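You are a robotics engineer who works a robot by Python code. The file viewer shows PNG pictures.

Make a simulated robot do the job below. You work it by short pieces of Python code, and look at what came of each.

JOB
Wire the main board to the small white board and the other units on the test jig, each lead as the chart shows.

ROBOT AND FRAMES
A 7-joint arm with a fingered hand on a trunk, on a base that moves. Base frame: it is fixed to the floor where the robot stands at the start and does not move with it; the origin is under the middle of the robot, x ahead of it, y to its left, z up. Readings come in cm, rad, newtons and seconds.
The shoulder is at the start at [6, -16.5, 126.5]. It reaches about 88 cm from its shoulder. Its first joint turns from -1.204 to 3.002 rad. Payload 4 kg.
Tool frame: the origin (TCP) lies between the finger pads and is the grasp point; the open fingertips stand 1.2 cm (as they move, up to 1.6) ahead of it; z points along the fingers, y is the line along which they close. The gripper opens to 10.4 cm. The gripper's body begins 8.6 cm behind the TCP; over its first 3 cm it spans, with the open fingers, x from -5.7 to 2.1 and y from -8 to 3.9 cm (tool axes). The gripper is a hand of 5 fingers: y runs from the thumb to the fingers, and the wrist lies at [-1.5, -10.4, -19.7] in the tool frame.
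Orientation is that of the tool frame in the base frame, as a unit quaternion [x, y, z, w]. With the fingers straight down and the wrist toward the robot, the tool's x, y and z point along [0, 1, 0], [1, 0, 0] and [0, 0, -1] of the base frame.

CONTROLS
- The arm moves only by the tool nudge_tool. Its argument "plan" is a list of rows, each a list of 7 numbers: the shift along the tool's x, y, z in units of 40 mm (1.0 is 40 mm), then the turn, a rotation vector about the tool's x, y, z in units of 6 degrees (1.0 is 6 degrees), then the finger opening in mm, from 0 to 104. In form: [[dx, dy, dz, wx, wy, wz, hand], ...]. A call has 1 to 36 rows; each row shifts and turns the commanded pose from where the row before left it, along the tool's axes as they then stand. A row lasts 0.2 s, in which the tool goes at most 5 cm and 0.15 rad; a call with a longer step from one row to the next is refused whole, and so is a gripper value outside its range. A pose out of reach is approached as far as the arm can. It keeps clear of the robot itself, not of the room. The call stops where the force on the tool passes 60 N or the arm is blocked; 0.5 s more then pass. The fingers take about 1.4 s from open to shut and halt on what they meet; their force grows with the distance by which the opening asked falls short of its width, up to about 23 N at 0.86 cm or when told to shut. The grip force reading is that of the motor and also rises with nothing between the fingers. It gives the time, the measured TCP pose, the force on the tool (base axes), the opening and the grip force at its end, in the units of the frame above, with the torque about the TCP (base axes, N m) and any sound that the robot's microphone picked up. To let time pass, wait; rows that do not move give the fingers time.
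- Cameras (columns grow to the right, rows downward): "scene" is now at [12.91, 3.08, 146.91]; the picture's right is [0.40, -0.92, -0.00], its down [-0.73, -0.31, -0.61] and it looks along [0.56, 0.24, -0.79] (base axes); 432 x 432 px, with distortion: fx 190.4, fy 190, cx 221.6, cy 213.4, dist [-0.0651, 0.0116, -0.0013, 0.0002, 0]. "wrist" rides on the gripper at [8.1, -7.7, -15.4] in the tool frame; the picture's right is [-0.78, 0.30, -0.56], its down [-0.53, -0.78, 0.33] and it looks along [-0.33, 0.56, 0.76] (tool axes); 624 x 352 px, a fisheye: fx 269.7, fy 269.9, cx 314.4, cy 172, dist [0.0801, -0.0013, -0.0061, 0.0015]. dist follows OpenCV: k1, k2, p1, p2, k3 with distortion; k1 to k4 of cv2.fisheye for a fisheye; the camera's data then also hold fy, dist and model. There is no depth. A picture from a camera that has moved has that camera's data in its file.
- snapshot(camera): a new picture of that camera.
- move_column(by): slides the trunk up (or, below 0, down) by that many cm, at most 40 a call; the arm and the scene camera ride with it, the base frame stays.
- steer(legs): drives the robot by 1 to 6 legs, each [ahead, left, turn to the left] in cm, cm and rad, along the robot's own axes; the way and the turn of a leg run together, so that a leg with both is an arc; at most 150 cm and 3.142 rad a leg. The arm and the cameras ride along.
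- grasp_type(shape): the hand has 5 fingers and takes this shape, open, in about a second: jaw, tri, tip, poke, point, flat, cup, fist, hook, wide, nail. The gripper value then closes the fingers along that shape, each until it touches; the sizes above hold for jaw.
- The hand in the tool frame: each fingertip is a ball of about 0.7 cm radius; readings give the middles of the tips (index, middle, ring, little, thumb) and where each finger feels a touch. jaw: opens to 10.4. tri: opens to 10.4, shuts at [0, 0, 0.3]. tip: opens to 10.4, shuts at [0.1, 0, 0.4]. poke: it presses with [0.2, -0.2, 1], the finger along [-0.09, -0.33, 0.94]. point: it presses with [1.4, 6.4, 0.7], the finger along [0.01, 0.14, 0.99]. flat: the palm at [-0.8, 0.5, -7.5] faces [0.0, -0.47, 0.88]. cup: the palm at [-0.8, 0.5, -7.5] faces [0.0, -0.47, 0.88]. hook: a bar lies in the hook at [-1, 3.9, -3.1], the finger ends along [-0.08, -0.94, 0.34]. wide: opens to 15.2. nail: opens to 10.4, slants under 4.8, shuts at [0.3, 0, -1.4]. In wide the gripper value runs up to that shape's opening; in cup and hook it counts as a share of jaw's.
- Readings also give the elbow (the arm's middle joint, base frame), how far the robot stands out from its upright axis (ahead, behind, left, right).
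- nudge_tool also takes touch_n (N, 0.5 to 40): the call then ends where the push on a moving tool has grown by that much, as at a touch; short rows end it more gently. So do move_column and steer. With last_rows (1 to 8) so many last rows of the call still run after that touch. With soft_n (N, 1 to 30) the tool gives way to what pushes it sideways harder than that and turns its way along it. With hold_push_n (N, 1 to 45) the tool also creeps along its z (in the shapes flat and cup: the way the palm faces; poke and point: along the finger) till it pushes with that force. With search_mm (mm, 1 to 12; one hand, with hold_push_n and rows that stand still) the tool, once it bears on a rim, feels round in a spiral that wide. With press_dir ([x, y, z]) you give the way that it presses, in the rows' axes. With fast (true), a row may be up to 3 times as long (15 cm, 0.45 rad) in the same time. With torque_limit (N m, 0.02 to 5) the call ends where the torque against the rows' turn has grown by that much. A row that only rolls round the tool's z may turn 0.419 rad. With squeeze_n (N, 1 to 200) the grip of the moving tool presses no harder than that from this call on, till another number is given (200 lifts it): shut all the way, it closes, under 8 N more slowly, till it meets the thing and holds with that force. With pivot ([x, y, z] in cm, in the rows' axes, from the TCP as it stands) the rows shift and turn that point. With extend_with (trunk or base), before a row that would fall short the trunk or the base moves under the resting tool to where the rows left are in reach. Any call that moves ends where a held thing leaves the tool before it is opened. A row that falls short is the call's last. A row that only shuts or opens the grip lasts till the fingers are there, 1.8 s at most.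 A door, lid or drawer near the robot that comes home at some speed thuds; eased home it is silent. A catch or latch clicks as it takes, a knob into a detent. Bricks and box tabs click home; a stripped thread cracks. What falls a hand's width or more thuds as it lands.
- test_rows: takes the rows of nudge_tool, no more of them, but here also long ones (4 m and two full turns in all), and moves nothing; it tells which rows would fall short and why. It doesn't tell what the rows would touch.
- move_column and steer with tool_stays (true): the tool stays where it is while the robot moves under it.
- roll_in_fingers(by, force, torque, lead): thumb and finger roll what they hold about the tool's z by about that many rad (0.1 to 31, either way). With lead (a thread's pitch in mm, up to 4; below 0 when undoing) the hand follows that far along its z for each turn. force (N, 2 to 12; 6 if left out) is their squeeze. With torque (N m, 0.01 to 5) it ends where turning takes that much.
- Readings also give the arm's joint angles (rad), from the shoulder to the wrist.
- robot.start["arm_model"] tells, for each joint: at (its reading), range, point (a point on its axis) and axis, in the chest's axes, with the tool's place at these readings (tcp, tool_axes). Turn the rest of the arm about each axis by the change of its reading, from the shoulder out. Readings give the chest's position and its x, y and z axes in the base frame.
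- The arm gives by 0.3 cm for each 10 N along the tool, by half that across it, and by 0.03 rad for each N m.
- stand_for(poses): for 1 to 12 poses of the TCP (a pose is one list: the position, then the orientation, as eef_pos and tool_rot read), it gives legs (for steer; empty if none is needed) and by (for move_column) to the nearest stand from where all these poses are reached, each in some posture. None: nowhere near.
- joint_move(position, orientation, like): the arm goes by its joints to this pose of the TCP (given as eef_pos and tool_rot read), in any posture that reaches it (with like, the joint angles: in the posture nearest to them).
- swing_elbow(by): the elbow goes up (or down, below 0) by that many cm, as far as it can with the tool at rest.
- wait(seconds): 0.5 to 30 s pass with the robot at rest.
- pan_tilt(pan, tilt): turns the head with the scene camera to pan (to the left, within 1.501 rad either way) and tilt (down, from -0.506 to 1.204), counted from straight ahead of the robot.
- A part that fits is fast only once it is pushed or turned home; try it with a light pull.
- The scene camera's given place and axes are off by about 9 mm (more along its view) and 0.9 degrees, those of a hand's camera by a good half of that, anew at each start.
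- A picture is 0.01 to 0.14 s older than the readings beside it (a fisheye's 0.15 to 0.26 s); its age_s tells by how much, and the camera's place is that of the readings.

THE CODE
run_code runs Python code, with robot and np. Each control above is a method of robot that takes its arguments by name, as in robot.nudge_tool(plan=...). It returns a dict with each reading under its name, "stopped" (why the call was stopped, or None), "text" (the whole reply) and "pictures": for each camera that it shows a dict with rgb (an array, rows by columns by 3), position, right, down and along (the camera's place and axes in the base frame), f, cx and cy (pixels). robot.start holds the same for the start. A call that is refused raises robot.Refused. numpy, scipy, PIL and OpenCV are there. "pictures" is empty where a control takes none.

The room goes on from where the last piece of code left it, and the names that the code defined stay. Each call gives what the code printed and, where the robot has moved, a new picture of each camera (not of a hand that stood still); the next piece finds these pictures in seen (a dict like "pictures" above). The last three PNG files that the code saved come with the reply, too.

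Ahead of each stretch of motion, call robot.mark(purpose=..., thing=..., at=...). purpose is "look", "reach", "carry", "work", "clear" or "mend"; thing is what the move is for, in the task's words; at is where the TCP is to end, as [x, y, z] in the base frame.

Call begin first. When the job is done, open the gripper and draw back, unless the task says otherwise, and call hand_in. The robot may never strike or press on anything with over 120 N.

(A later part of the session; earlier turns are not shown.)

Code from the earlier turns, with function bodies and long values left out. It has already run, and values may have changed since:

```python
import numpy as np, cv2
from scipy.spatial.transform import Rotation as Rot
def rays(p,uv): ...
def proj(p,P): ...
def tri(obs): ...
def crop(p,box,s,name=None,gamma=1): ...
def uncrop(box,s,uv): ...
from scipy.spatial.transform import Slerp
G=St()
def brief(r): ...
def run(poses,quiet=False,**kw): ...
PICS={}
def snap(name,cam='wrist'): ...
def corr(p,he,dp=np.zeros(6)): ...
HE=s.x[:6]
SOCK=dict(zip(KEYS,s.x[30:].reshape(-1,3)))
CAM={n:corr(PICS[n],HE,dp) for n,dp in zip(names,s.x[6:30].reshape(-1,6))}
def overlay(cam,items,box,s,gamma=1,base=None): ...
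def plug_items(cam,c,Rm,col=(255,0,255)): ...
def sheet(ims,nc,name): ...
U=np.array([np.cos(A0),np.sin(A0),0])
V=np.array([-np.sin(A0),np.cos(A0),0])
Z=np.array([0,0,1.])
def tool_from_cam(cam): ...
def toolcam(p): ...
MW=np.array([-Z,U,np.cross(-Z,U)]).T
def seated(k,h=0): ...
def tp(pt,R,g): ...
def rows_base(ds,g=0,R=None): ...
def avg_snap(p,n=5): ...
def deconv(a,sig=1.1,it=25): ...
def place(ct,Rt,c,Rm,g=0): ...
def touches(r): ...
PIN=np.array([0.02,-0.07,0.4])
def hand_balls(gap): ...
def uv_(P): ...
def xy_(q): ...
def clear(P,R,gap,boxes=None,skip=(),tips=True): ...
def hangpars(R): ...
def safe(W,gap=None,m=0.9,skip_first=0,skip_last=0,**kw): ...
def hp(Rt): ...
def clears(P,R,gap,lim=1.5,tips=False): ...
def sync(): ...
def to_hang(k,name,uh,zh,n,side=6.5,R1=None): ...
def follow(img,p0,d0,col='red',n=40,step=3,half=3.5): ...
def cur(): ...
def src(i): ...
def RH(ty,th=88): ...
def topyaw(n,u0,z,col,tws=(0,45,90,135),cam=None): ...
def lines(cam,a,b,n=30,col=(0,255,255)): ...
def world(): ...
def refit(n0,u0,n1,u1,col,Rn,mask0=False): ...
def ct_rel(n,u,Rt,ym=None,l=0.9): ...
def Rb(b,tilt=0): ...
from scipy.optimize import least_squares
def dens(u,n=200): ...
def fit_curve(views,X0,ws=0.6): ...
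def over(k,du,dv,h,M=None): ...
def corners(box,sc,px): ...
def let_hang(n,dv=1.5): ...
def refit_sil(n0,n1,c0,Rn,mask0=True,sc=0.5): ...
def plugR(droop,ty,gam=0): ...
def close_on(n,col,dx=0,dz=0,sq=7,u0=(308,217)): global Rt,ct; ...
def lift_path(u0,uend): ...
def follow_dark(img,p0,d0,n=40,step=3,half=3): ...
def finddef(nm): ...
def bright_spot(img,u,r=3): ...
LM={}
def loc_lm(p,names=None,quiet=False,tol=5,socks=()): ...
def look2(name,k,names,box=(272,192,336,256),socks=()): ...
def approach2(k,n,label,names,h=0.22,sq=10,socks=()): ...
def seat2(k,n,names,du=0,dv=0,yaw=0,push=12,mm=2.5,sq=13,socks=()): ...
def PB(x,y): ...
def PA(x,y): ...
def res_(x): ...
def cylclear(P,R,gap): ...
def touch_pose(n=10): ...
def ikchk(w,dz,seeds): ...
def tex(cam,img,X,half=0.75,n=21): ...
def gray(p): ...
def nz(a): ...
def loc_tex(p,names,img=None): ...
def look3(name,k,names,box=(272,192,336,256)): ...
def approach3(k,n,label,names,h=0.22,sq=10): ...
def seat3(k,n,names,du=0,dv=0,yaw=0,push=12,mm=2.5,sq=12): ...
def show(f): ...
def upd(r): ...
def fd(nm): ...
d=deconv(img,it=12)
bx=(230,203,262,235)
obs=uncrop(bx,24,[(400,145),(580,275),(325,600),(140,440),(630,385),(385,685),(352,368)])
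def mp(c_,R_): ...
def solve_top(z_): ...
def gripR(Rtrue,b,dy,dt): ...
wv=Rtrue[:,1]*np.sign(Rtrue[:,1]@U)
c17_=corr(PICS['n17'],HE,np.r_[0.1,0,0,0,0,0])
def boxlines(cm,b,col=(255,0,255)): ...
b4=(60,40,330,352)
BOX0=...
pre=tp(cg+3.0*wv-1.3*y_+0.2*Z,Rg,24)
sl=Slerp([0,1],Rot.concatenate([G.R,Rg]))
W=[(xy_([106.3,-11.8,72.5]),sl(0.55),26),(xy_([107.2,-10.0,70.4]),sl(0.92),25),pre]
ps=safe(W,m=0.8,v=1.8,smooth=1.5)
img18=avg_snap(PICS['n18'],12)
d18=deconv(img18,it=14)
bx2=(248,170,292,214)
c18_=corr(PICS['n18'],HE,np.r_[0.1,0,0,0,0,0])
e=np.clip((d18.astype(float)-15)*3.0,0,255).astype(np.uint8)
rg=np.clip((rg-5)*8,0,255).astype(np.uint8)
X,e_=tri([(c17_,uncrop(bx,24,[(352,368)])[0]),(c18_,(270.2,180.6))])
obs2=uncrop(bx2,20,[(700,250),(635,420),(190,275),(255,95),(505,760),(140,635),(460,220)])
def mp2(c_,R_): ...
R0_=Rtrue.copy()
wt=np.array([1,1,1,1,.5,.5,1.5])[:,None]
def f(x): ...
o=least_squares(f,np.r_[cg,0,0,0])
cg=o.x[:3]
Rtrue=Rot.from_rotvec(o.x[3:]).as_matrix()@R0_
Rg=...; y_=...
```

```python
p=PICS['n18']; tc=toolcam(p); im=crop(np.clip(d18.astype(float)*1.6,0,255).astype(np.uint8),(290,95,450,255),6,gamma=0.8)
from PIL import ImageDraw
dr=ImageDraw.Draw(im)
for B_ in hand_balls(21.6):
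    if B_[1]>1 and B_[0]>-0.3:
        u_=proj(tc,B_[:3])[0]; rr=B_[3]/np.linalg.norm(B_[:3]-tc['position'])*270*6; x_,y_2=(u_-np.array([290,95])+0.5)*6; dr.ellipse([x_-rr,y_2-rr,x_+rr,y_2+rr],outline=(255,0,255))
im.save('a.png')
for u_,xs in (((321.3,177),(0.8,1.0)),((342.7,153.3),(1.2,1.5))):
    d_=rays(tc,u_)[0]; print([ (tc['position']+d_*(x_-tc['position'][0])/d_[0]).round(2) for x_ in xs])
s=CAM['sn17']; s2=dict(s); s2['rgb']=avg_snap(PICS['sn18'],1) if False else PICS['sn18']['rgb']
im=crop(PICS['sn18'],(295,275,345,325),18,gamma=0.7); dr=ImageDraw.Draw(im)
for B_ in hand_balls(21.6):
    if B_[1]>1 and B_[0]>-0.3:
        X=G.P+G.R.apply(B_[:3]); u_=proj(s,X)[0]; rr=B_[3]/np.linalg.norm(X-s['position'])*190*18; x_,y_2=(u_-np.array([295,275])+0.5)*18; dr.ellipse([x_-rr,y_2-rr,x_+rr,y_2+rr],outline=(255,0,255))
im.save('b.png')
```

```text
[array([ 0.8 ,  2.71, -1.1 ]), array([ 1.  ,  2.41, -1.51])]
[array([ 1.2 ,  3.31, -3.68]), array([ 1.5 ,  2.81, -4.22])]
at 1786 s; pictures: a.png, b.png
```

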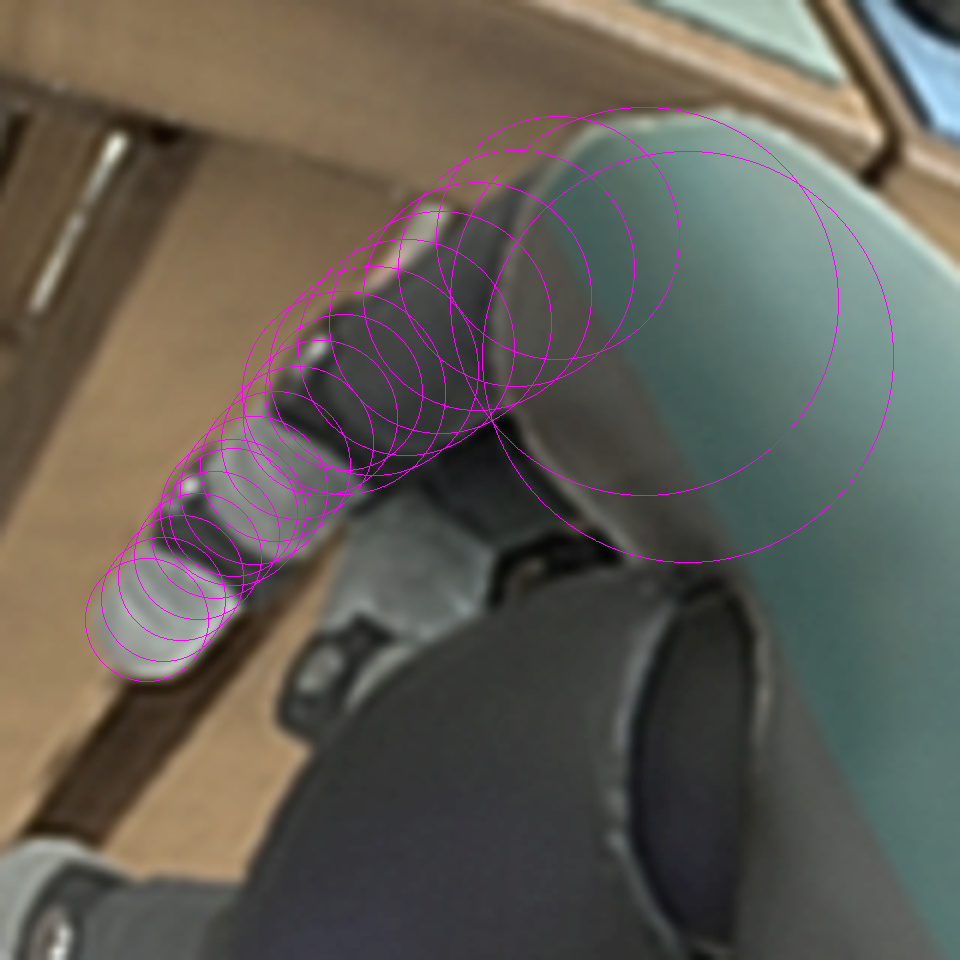

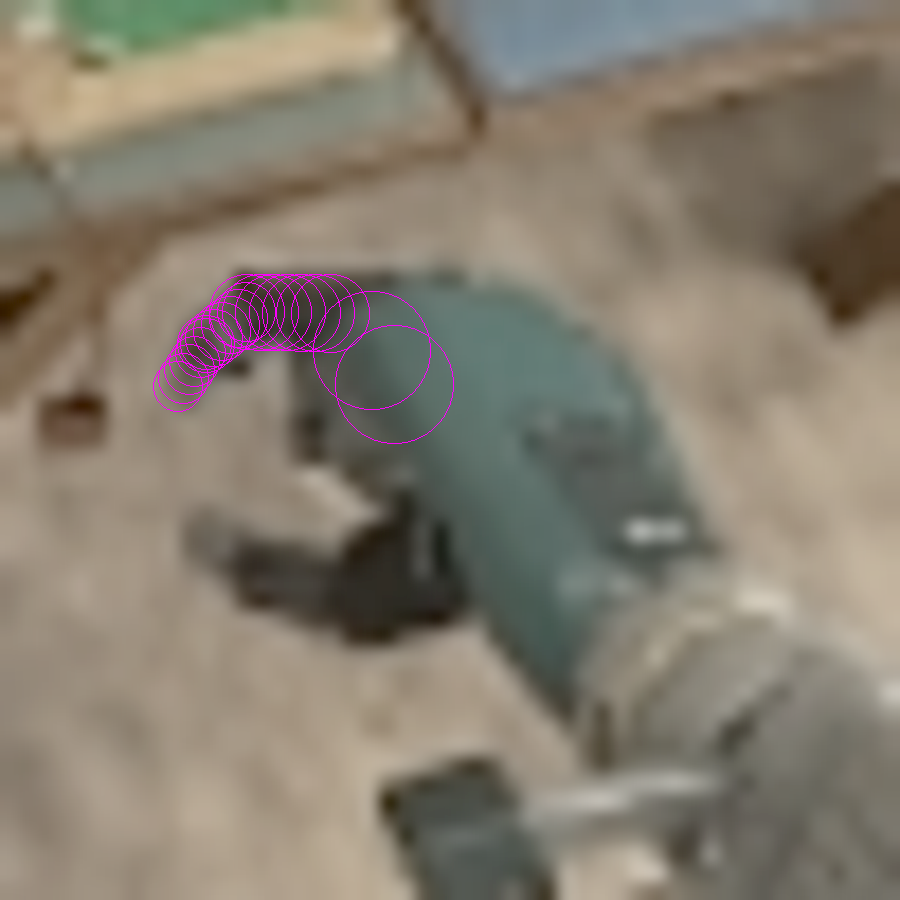

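```python
def edge_pt(cams,pxs,u_):
    # intersect the two views' planes through a line along U
    A=[];bv=[]
    for cm,px_ in zip(cams,pxs):
        d_=uv_(rays(cm,px_)[0]); o_=uv_(cm['position']); n_=np.array([d_[2],-d_[1]]); A.append(n_); bv.append(n_@o_[1:])
    return np.linalg.solve(A,bv)
b6=(290,95,450,255)
print('lower',edge_pt([c17_,c18_],[uncrop(b4,4,[(690,465)])[0],uncrop(b6,6,[(300,157)])[0]],0),'top',edge_pt([c17_,c18_],[uncrop(b4,4,[(700,320)])[0],uncrop(b6,6,[(600,40)])[0]],0))
sync(); Rg=gripR(Rtrue,27,-3,16); n_=-Rtrue[:,2]*np.sign(-Rtrue[:,2]@V); wv=Rtrue[:,1]*np.sign(Rtrue[:,1]@U); l_=Rtrue[:,0]
itip=np.array([0.04,1.88,0.37]); Ic=cg+n_*(0.42+0.7+0.08)-0.46*l_
Pg=Ic-Rg.apply(itip)-0.1*U
print(hp(Rg.inv().as_matrix()@Rtrue),uv_(Pg),clear(Pg+0.1*U,Rg,21.6),clear(Pg+0.1*U,Rg,8))
W=[(Pg+2.2*wv-0.15*n_,Rg,24),(Pg+1.2*wv+0.08*n_,Rg,24),(Pg+0.03*n_,Rg,24)]
ps=safe(W,m=-0.05,v=0.9,smooth=0.8,gap=21.6); print(G.g,uv_(G.P))
```

```text
lower [-4.61 75.24] top [-4.07 77.54]
b 27.1 tilt -15.7 twist 2.9 [103.35  -7.46  69.9 ] (0.09, 'slab', [0.7, 3.3, -4.0]) (0.4, 'slab', [0.7, 3.0, -4.0])
rows 6 clear [1.04, 0.74, 0.4, 0.2, 0.1, 0.07] every row is in reach OK
24.0 [106.41  -8.56  69.53]
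at 1786 s; pictures: scene, wrist
```

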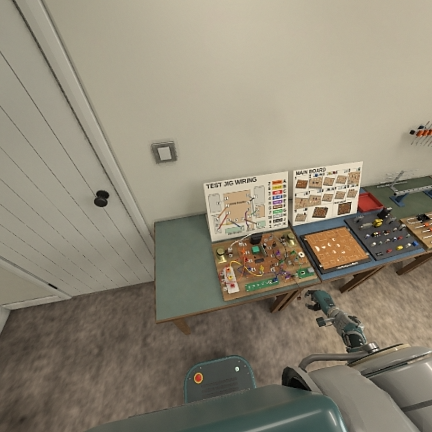

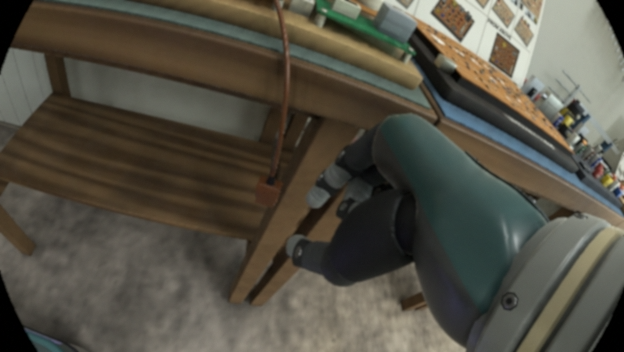

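```python
Rg=gripR(Rtrue,27,-3,17.5); Pg=Ic-Rg.apply(itip)-0.1*U
W=[(Pg+2.2*wv-0.15*n_,Rg,24),(Pg+1.2*wv+0.08*n_,Rg,24),(Pg+0.03*n_,Rg,24)]
ps=safe(W,m=0.0,v=0.9,smooth=0.8,gap=21.6)
if ps:
    r=run(ps,touch_n=2); p=snap('tmp'); p=snap('n19'); Pm=np.array(r['eef_pos']); Rm_=Rot.from_quat(r['tool_rot'])
    ct=Rm_.inv().apply(cg-0.1*U-Pm); Rt=Rm_.inv().as_matrix()@Rtrue; print(ct,hp(Rt),r['fingertips'],touches(r))
    img=avg_snap(p,8); dd=np.clip((deconv(img,it=12).astype(float)-15)*2.4,0,255).astype(np.uint8); tc=toolcam(p); bx3=(275,180,345,260)
    sheet([overlay(tc,plug_items(tc,ct,Rt),bx3,11,1,base=dd),crop(dd,bx3,11)],2,'a.png')
```

```text
rows 6 clear [1.06, 0.79, 0.48, 0.27, 0.21, 0.17] every row is in reach OK
t 1787.8 | eef_pos [103.69, -2.64, 69.73] | tool_rot [0.075, 0.972, 0.144, -0.169] | wrist_force [0.5, -0.3, 0.0] | wrist_torque [0.01, -0.03, 0.0] | finger_gap 2.15 | grip_force 0.0 | joint angles [-0.12, 0.433, 0.346, 0.571, -0.958, 0.789, 1.375] | elbow [92.34, -30.79, 109.46]
   >> None ["joints allow a turn about the tool's z of: [0.524, -0.175]"]
   err [ 0.09 -0.07 -0.11] [0.19 0.25 0.05]
[0.08 0.65 0.36] b 27.4 tilt -17.3 twist 2.9 [[0.04, 1.88, 0.37], [-0.91, -0.4, -4.7], [-2.55, -0.75, -5.54], [-3.57, -0.89, -6.21], [0.04, -2.01, 0.29]] [None, None, None, None, None]
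at 1788 s; pictures: scene, wrist, a.png
```

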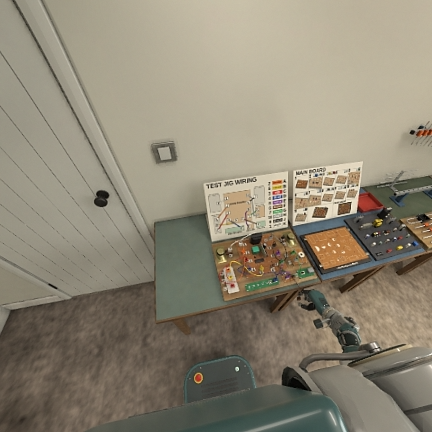

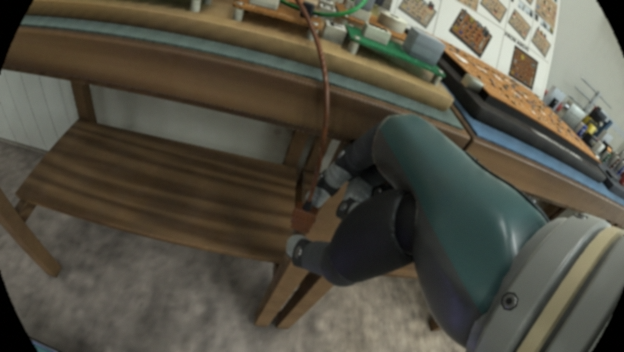

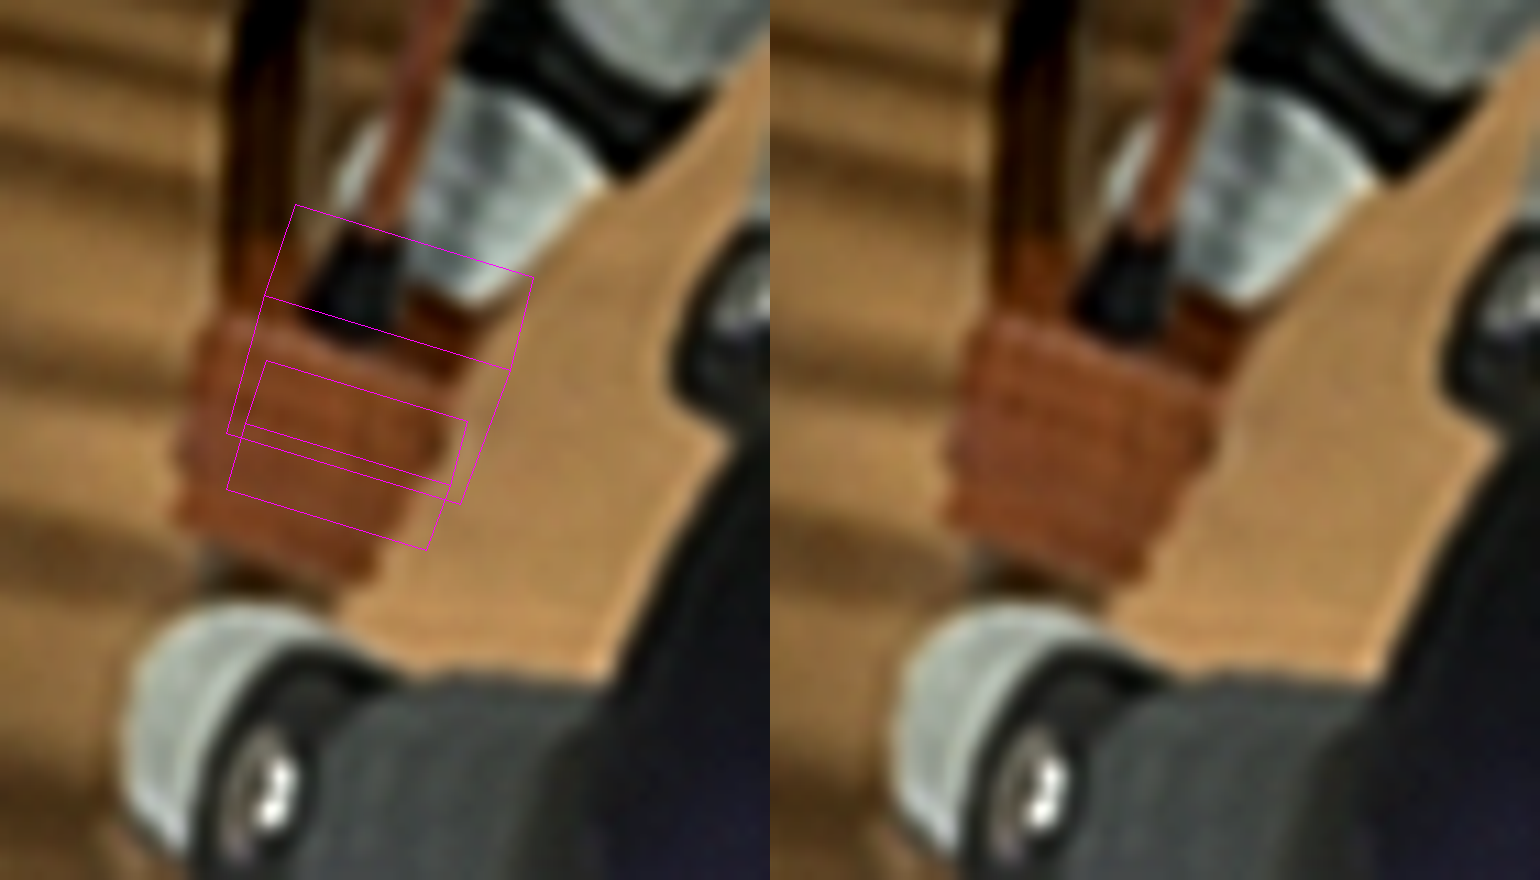

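```python
s=snap('sn19','scene'); a18=PICS['sn18']['rgb']; a19=np.mean([robot.snapshot(camera='scene')['pictures']['scene']['rgb'] for i in range(4)],0).astype(np.uint8)
print(PICS['sn18']['position'],s['position'])
sheet([crop(a18,(285,280,320,315),22,gamma=0.8),crop(a19,(285,280,320,315),22,gamma=0.8)],2,'a.png')
obs3=uncrop(bx3,11,[(495,310),(455,392),(218,312),(245,232),(372,585),(172,520),(355,290)])
def mp3(c_,R_):
    w=R_[:,1]*np.sign(-R_[0,1]); t=R_[:,2]*np.sign(R_[1,2]); l=R_[:,0]
    return np.array([c_-.68*l+.795*w+.42*t,c_-.68*l+.795*w-.42*t,c_-.68*l-.795*w-.42*t,c_-.68*l-.795*w+.42*t,c_+1.39*l+0.7*w-0.29*t,c_+1.39*l-0.7*w-0.29*t,c_-0.9*l])
for y0 in (0.25,0.4,0.55,0.7):
    f=lambda x:np.r_[((proj(tc,mp3(x[:3],Rot.from_rotvec(x[3:]).as_matrix()@Rt))-obs3)*np.array([1,1,1,.5,1,1,1.5])[:,None]).ravel(),(x[1]-y0)*30,x[3:]*4]
    o=least_squares(f,np.r_[ct,0,0,0]); R_=Rot.from_rotvec(o.x[3:]).as_matrix()@Rt; ii=R_.T@(itip-o.x[:3])
    print(y0,o.x[:3],hp(R_),round(np.sqrt(np.mean(o.fun**2)),2),'index in plug',ii,'world',uv_(Pm+0.1*U+Rm_.apply(o.x[:3])-cg))
```

```text
[ 63.25 -21.64 160.82] [ 63.24 -21.64 160.82]
0.25 [0.37 0.25 0.29] b 27.2 tilt -19.4 twist 0.8 0.36 index in plug [-0.33  0.28 -1.61] world [-0.35 -0.35  0.07]
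0.4 [0.23 0.4  0.58] b 27.2 tilt -20.4 twist 0.7 0.33 index in plug [-0.61  0.29 -1.35] world [-0.27 -0.14 -0.21]
0.55 [0.09 0.55 0.88] b 27.3 tilt -21.4 twist 0.7 0.35 index in plug [-0.88  0.29 -1.08] world [-0.19  0.07 -0.49]
0.7 [-0.05  0.7   1.17] b 27.3 tilt -22.3 twist 0.7 0.41 index in plug [-1.15  0.3  -0.81] world [-0.11  0.29 -0.77]
at 1788 s; pictures: a.png
```

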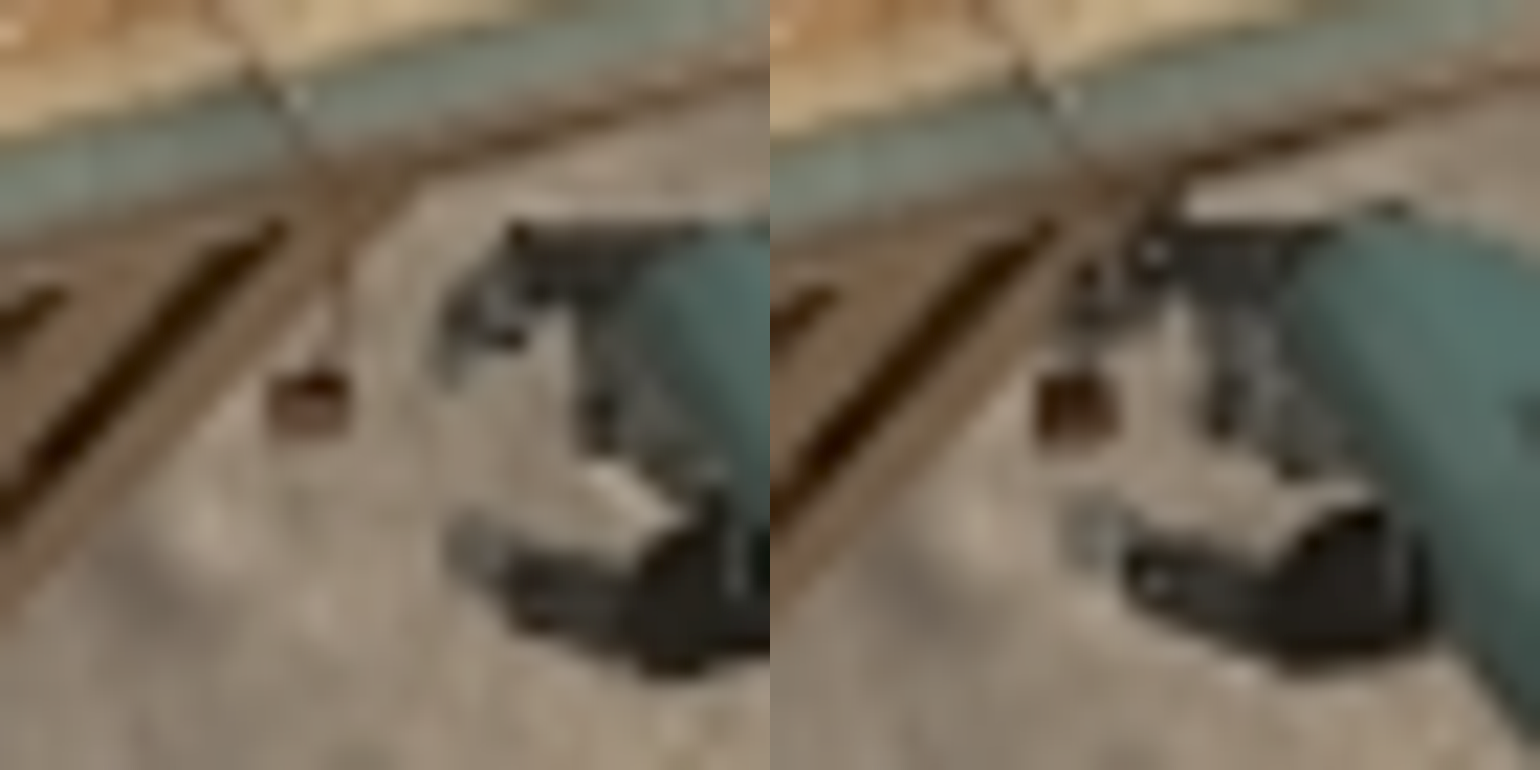

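```python
c19_=corr(PICS['n19'],HE,np.r_[0.1,0,0,0,0,0]); c19_['rgb']=img.astype(np.uint8); d19=deconv(img,it=12)
def boxl(cm,b,col=(255,0,255)):
    u0,u1,v0,v1,z0,z1=b; out=[]
    for pts in ([(u0,v0,z1),(u1,v0,z1),(u1,v1,z1),(u0,v1,z1)],[(u0,v0,z0),(u1,v0,z0),(u1,v0,z1),(u0,v0,z1)]): out.append((col,proj(cm,np.array([xy_(q_) for q_ in pts]))))
    return out
sw=(107.62,109.93,-0.2,1.57,80.35,82.12); qF=uv_(SOCK['F']); fb=(qF[0]-0.95,qF[0]+0.95,qF[1]-0.6,qF[1]+0.6,80.35,81.15)
def scr(cm): return [((0,255,255),proj(cm,np.array([LM[n]+0.25*(np.cos(a)*U+np.sin(a)*V) for a in np.arange(0,6.3,0.5)]))) for n in ('sFL','sFR','rFL')]
sheet([overlay(cm,boxl(cm,sw)+boxl(cm,fb,(0,255,0))+scr(cm),b_,11,0.8,base=dd_) for cm,b_,dd_ in ((c18_,(290,0,430,70),d18),(c19_,(325,10,465,90),d19))],1,'a.png')
overlay(c17_,boxl(c17_,sw)+boxl(c17_,fb,(0,255,0))+scr(c17_),(60,20,230,230),6,0.8,base=d).save('b.png')
```

```text
at 1788 s; pictures: a.png, b.png
```

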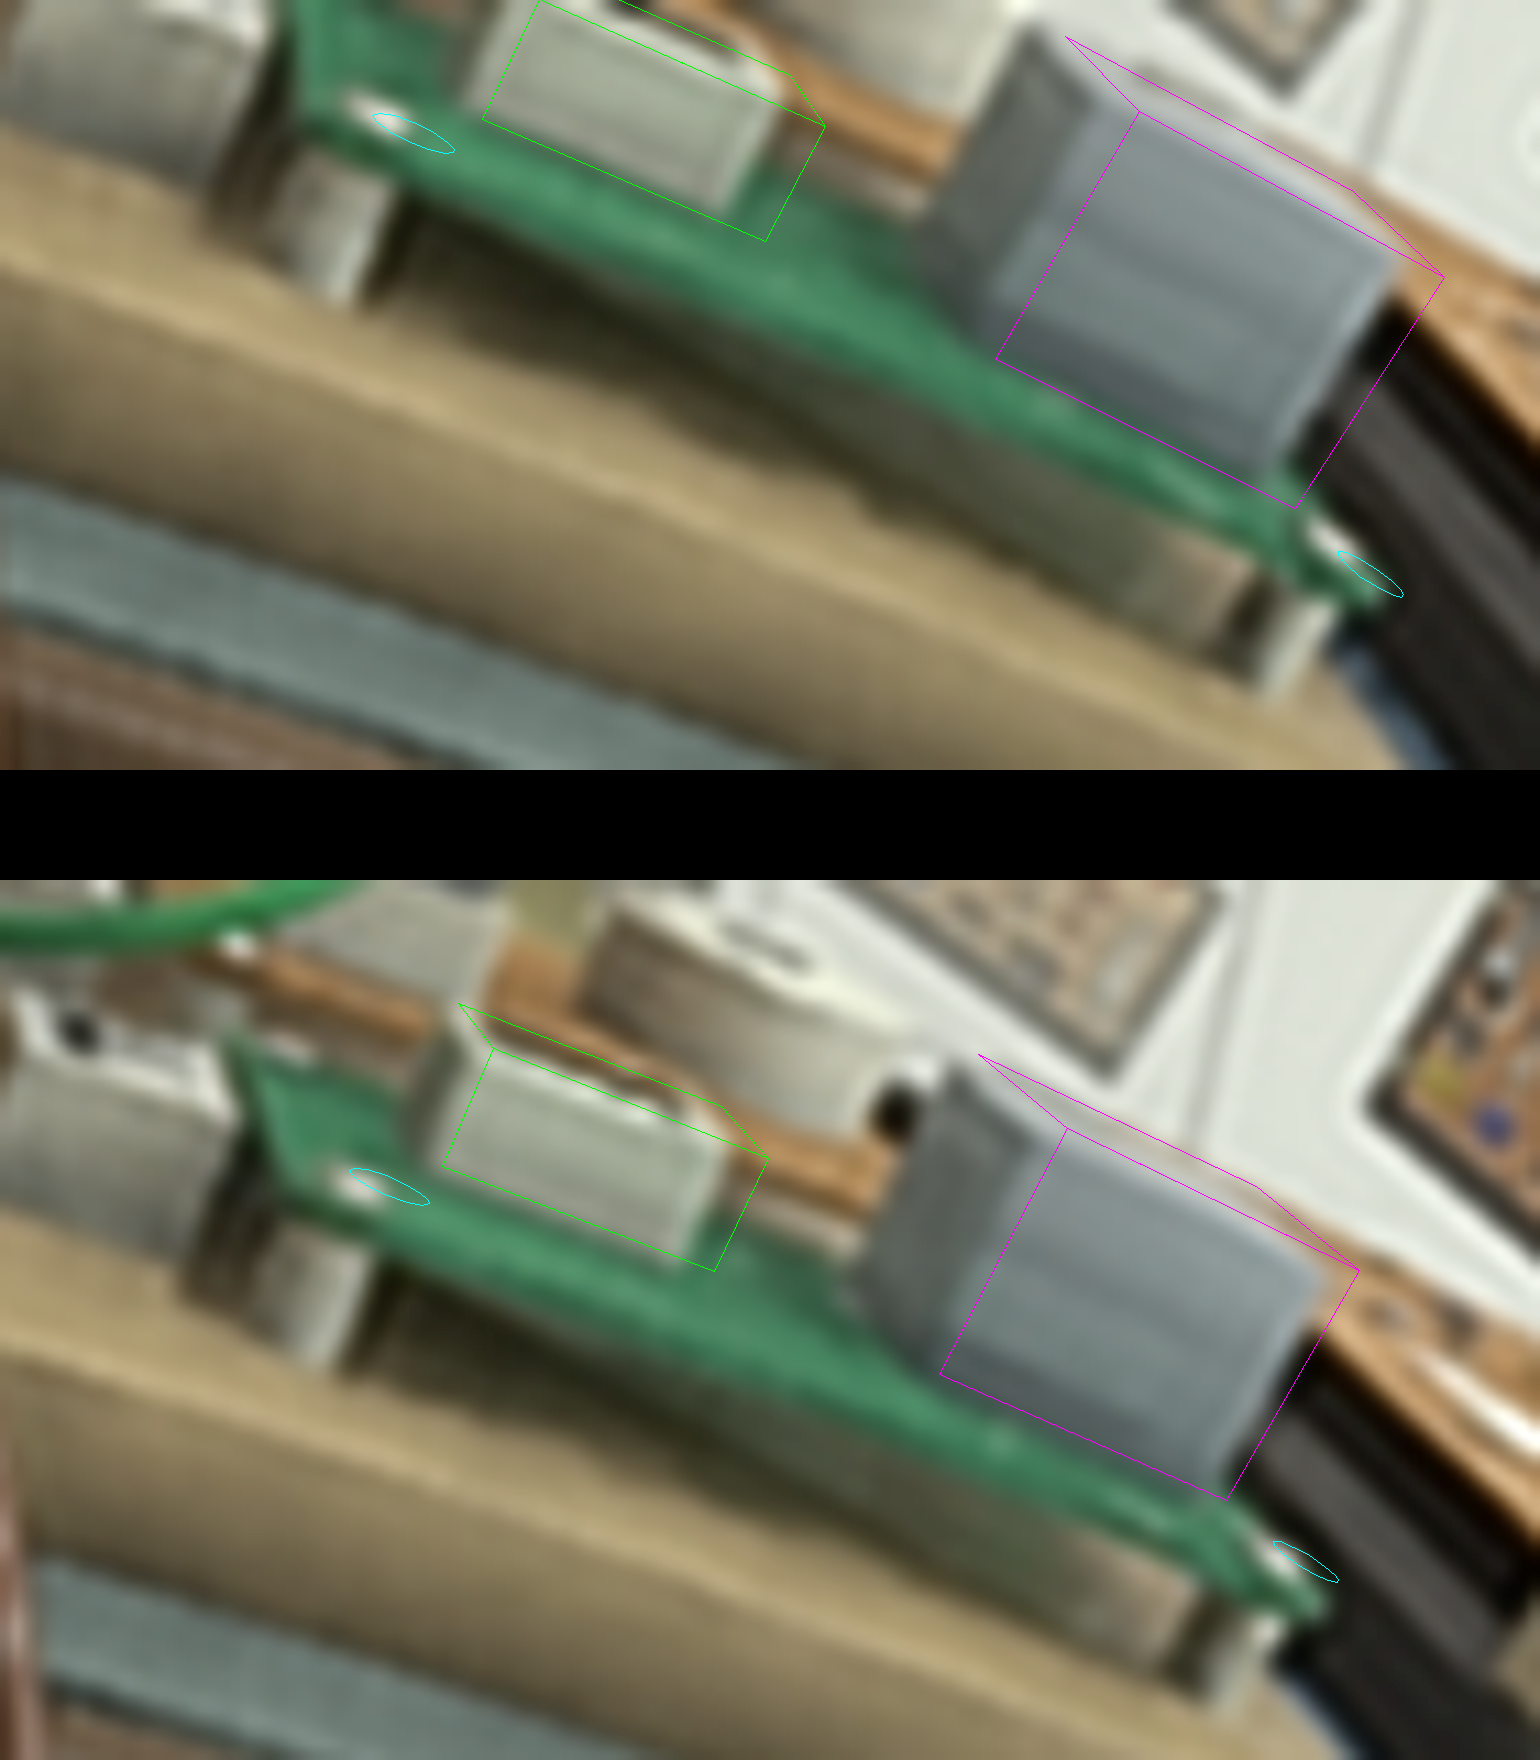

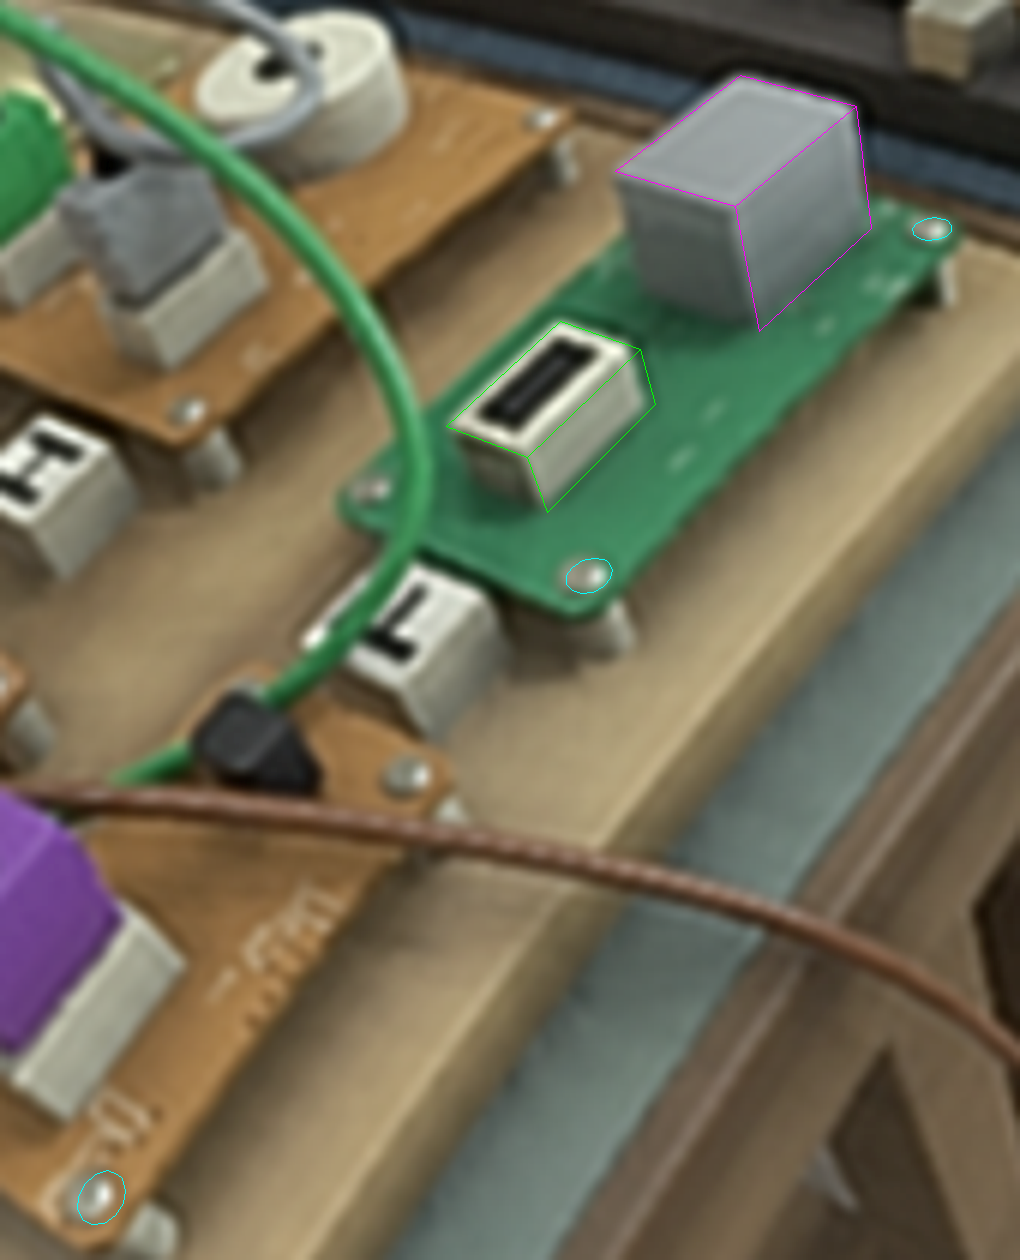

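```python
Xs=np.array([xy_((sw[0],sw[2],sw[5])),xy_((sw[1],sw[2],sw[5])),xy_((sw[0],sw[3],sw[5])),xy_((fb[1],fb[2],fb[5])),LM['sFL'],LM['sFR']])
o18=uncrop((290,0,430,70),11,[(1093,97),(1402,262),(1027,25),(783,108),(380,117),(1330,540)])
o19=uncrop((325,10,465,90),11,[(1037,257),(1325,398),(950,180),(732,282),(360,305),(1275,680)])
def locp(p_,X,uv):
    f=lambda x:np.r_[(proj(corr(p_,HE,x),X)-uv).ravel()/0.5,(x[:3]-0.1*U)/0.2,x[3:]/0.004]
    o=least_squares(f,np.zeros(6)); print(uv_(o.x[:3]),o.x[3:],np.std(o.fun[:-6])*0.5); return corr(p_,HE,o.x)
k18=locp(PICS['n18'],Xs,o18); k19=locp(PICS['n19'],Xs,o19)
R0_=Rtrue.copy()
def f(x):
    R_=Rot.from_rotvec(x[3:]).as_matrix()@R0_; return np.r_[((proj(c17_,mp(x[:3],R_))-obs)*wt).ravel(),((proj(k18,mp2(x[:3],R_))-obs2)*np.array([1,1,1,1,1,1,1.5])[:,None]).ravel()]
o=least_squares(f,np.r_[cg,0,0,0]); cg2=o.x[:3]; Rtrue2=Rot.from_rotvec(o.x[3:]).as_matrix()@R0_; print(uv_(cg2),hangpars(Rtrue2),np.sqrt(np.mean(o.fun**2)))
Pt,Rt_w=tool_from_cam(k19); print(Rt_w.inv().apply(cg2-Pt))
for y0 in (0.25,0.35,0.45,0.55):
    f=lambda x:np.r_[((proj(tc,mp3(x[:3],Rot.from_rotvec(x[3:]).as_matrix()@Rt))-obs3)*np.array([1,1,1,.5,1,1,1.5])[:,None]).ravel(),(x[1]-y0)*30,x[3:]*4]
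    o=least_squares(f,np.r_[ct,0,0,0]); R_=Rot.from_rotvec(o.x[3:]).as_matrix()@Rt; ii=R_.T@(itip-o.x[:3])
    print(y0,o.x[:3],hp(R_),'index in plug',ii,'moved',uv_(Pt+Rt_w.apply(o.x[:3])-cg2))
```

```text
[ 0.24 -0.31  0.06] [ 0.  0. -0.] 0.370610018257213
[ 0.21 -0.12  0.09] [ 0. -0. -0.] 0.2976483663955593
[103.77  -6.67  69.13] droop 82 gam -46 t-yaw -14 t_z 0.07 0.5555690022329716
[-0.13  0.68  0.91]
0.25 [0.37 0.25 0.29] b 27.2 tilt -19.4 twist 0.8 index in plug [-0.33  0.28 -1.61] moved [-0.39 -0.53  0.62]
0.35 [0.28 0.35 0.48] b 27.2 tilt -20.1 twist 0.8 index in plug [-0.52  0.28 -1.44] moved [-0.34 -0.39  0.44]
0.45 [0.18 0.45 0.68] b 27.2 tilt -20.7 twist 0.7 index in plug [-0.7   0.29 -1.26] moved [-0.28 -0.24  0.25]
0.55 [0.09 0.55 0.88] b 27.3 tilt -21.4 twist 0.7 index in plug [-0.88  0.29 -1.08] moved [-0.23 -0.1   0.07]
at 1788 s; pictures: none, as the robot has not moved
```

```python
sync(); R_w=Rt_w.as_matrix()@R_; l_=R_w[:,0]; n_=R_w[:,2]*np.sign(R_w[:,2]@V); wv=R_w[:,1]*np.sign(R_w[:,1]@U)
dP=0.40*l_+0.10*n_-0.14*wv; print(uv_(dP),clear(Pt+dP,Rt_w,21.6))
r=upd(robot.nudge_tool(plan=rows_base([dP*0.5]*2),touch_n=2)); brief(r)
p=snap('tmp'); p=snap('n20'); img=avg_snap(p,8); d20=deconv(img,it=12); dd=np.clip((d20.astype(float)-15)*2.4,0,255).astype(np.uint8); tc=toolcam(p)
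c20_=corr(p,HE,np.r_[0.21*U-0.12*V+0.09*Z,0,0,0]); c20_['rgb']=img.astype(np.uint8)
Pn,Rn_=tool_from_cam(c20_); ctp=Rn_.inv().apply(cg2-Pn); print(ctp); Rt=R_.copy()
sheet([overlay(tc,plug_items(tc,ctp,Rt),bx3,11,1,base=dd),crop(dd,bx3,11)],2,'a.png')
overlay(c20_,boxl(c20_,sw)+boxl(c20_,fb,(0,255,0))+scr(c20_),(325,5,465,85),10,0.8,base=d20).save('b.png')
```

```text
[-0.08  0.08 -0.42] (0.42, 'slab', [0.7, 3.3, -4.0])
t 1788.7 | eef_pos [103.56, -2.53, 69.31] | tool_rot [0.075, 0.972, 0.144, -0.17] | wrist_force [0.2, 0.8, 0.4] | wrist_torque [-0.04, 0.02, -0.04] | finger_gap 0.0 | grip_force 10.0 | joint angles [-0.094, 0.433, 0.349, 0.525, -0.955, 0.803, 1.349] | elbow [92.48, -30.04, 109.01]
   >> None ['touch: [[0.13, 0.47, 0.37], -, -, -, [-0.12, -0.52, 0.69]]', "joints allow a turn about the tool's z of: [0.524, -0.175]"]
[-0.2   0.82  0.49]
at 1789 s; pictures: scene, wrist, a.png, b.png
```

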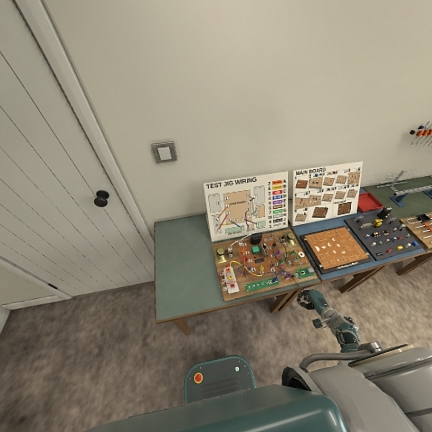

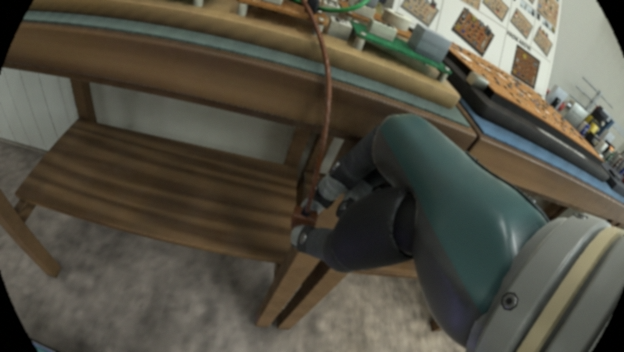

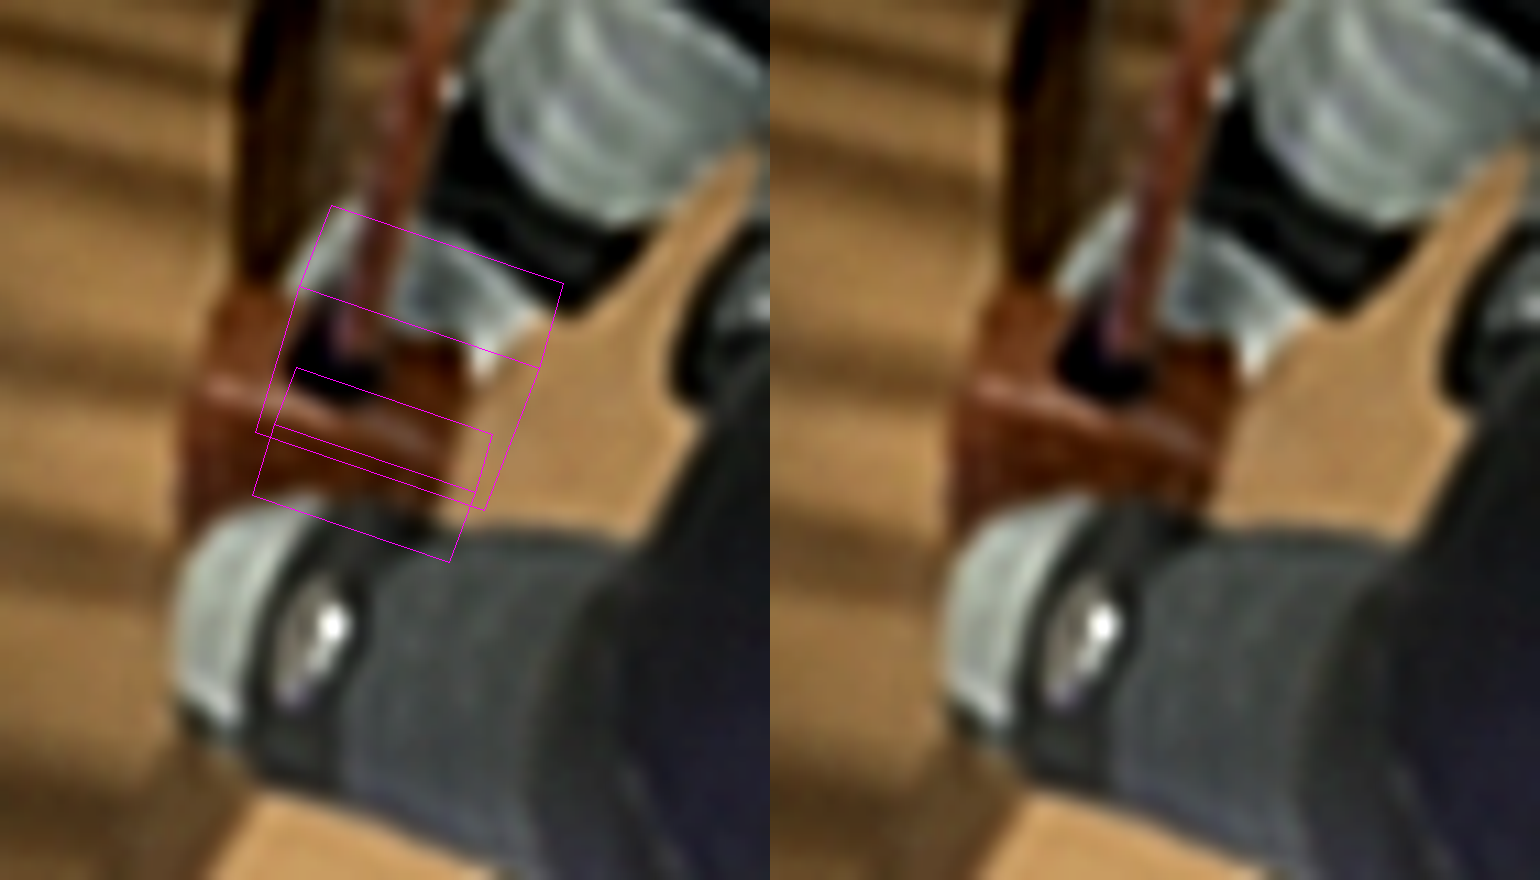

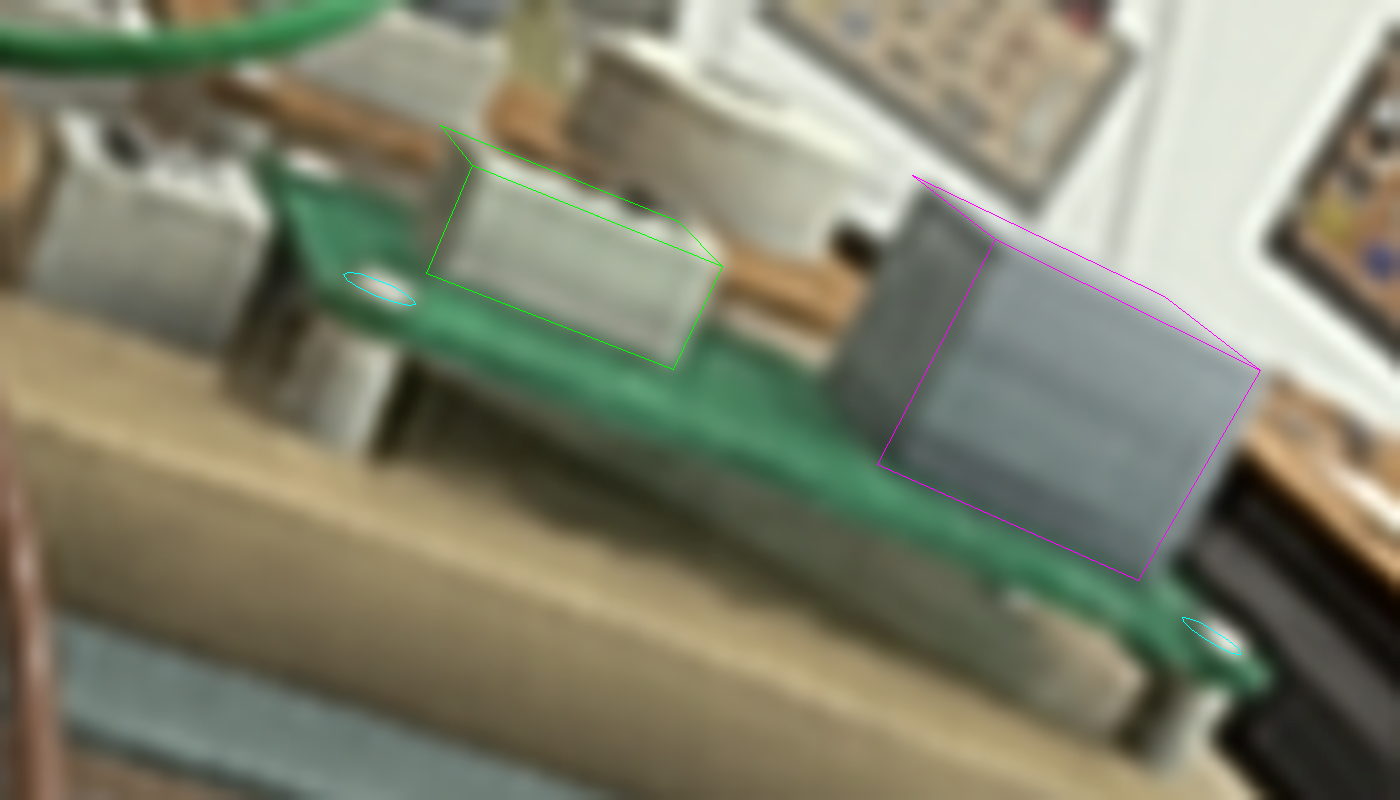

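```python
G.g=0; print(G.r['fingertips']); tpz=touch_pose(8); print(tpz,G.r['fingertips'],touches(G.r))
tps=np.array(G.r['fingertips'])
obs4=uncrop(bx3,11,[(470,345),(445,455),(195,380),(230,280),(335,360)])
def fitgrip(ob,R0_,c0,w_=(1,1,1,1,1.5),rt=0.8):
    def f(x):
        R_=Rot.from_rotvec(x[3:]).as_matrix()@R0_; m=mp3(x[:3],R_)[[0,1,2,3,6]]; t=R_[:,2]*np.sign(R_[1,2])
        return np.r_[((proj(tc,m)-ob)*np.array(w_)[:,None]).ravel()/0.6,((tps[0]+tps[4])/2-x[:3])@t/0.04+0.05/0.04,x[3:]/0.25]
    o=least_squares(f,np.r_[c0,0,0,0]); R_=Rot.from_rotvec(o.x[3:]).as_matrix()@R0_; print(o.x[:3],hp(R_),'idx',R_.T@(tps[0]-o.x[:3]),'thumb',R_.T@(tps[4]-o.x[:3]),np.round(np.std(o.fun),2)); return o.x[:3],R_
c_a,R_a=fitgrip(obs4,Rt,np.array([0.1,0,0.6]))
sheet([overlay(tc,plug_items(tc,c_a,R_a),bx3,11,1,base=dd),crop(dd,bx3,11)],2,'a.png')
```

```text
[[0.06, 0.95, 0.5], [-0.91, -0.4, -4.7], [-2.55, -0.75, -5.54], [-3.57, -0.89, -6.21], [-0.03, -1.19, 0.41]]
{'tilt': np.float64(-8.9), 'twist': np.float64(-0.4), 'ym': np.float64(-0.09), 'd': array([ 0.09,  0.97, -0.12]), 'dC': array([0.08, 2.06, 0.05])} [[0.12, 0.92, 0.39], [-0.83, -0.09, -5.8], [-2.59, -0.54, -6.57], [-3.77, -0.59, -7.16], [0.04, -1.14, 0.34]] [[0.12, 0.4, 0.31], None, None, None, [-0.08, -0.62, 0.39]]
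[ 0.31 -0.04  0.32] b 28.6 tilt -9.5 twist 3.6 idx [-0.01  0.19 -0.96] thumb [0.33 0.16 1.08] 0.89
at 1793 s; pictures: scene, wrist, a.png
```

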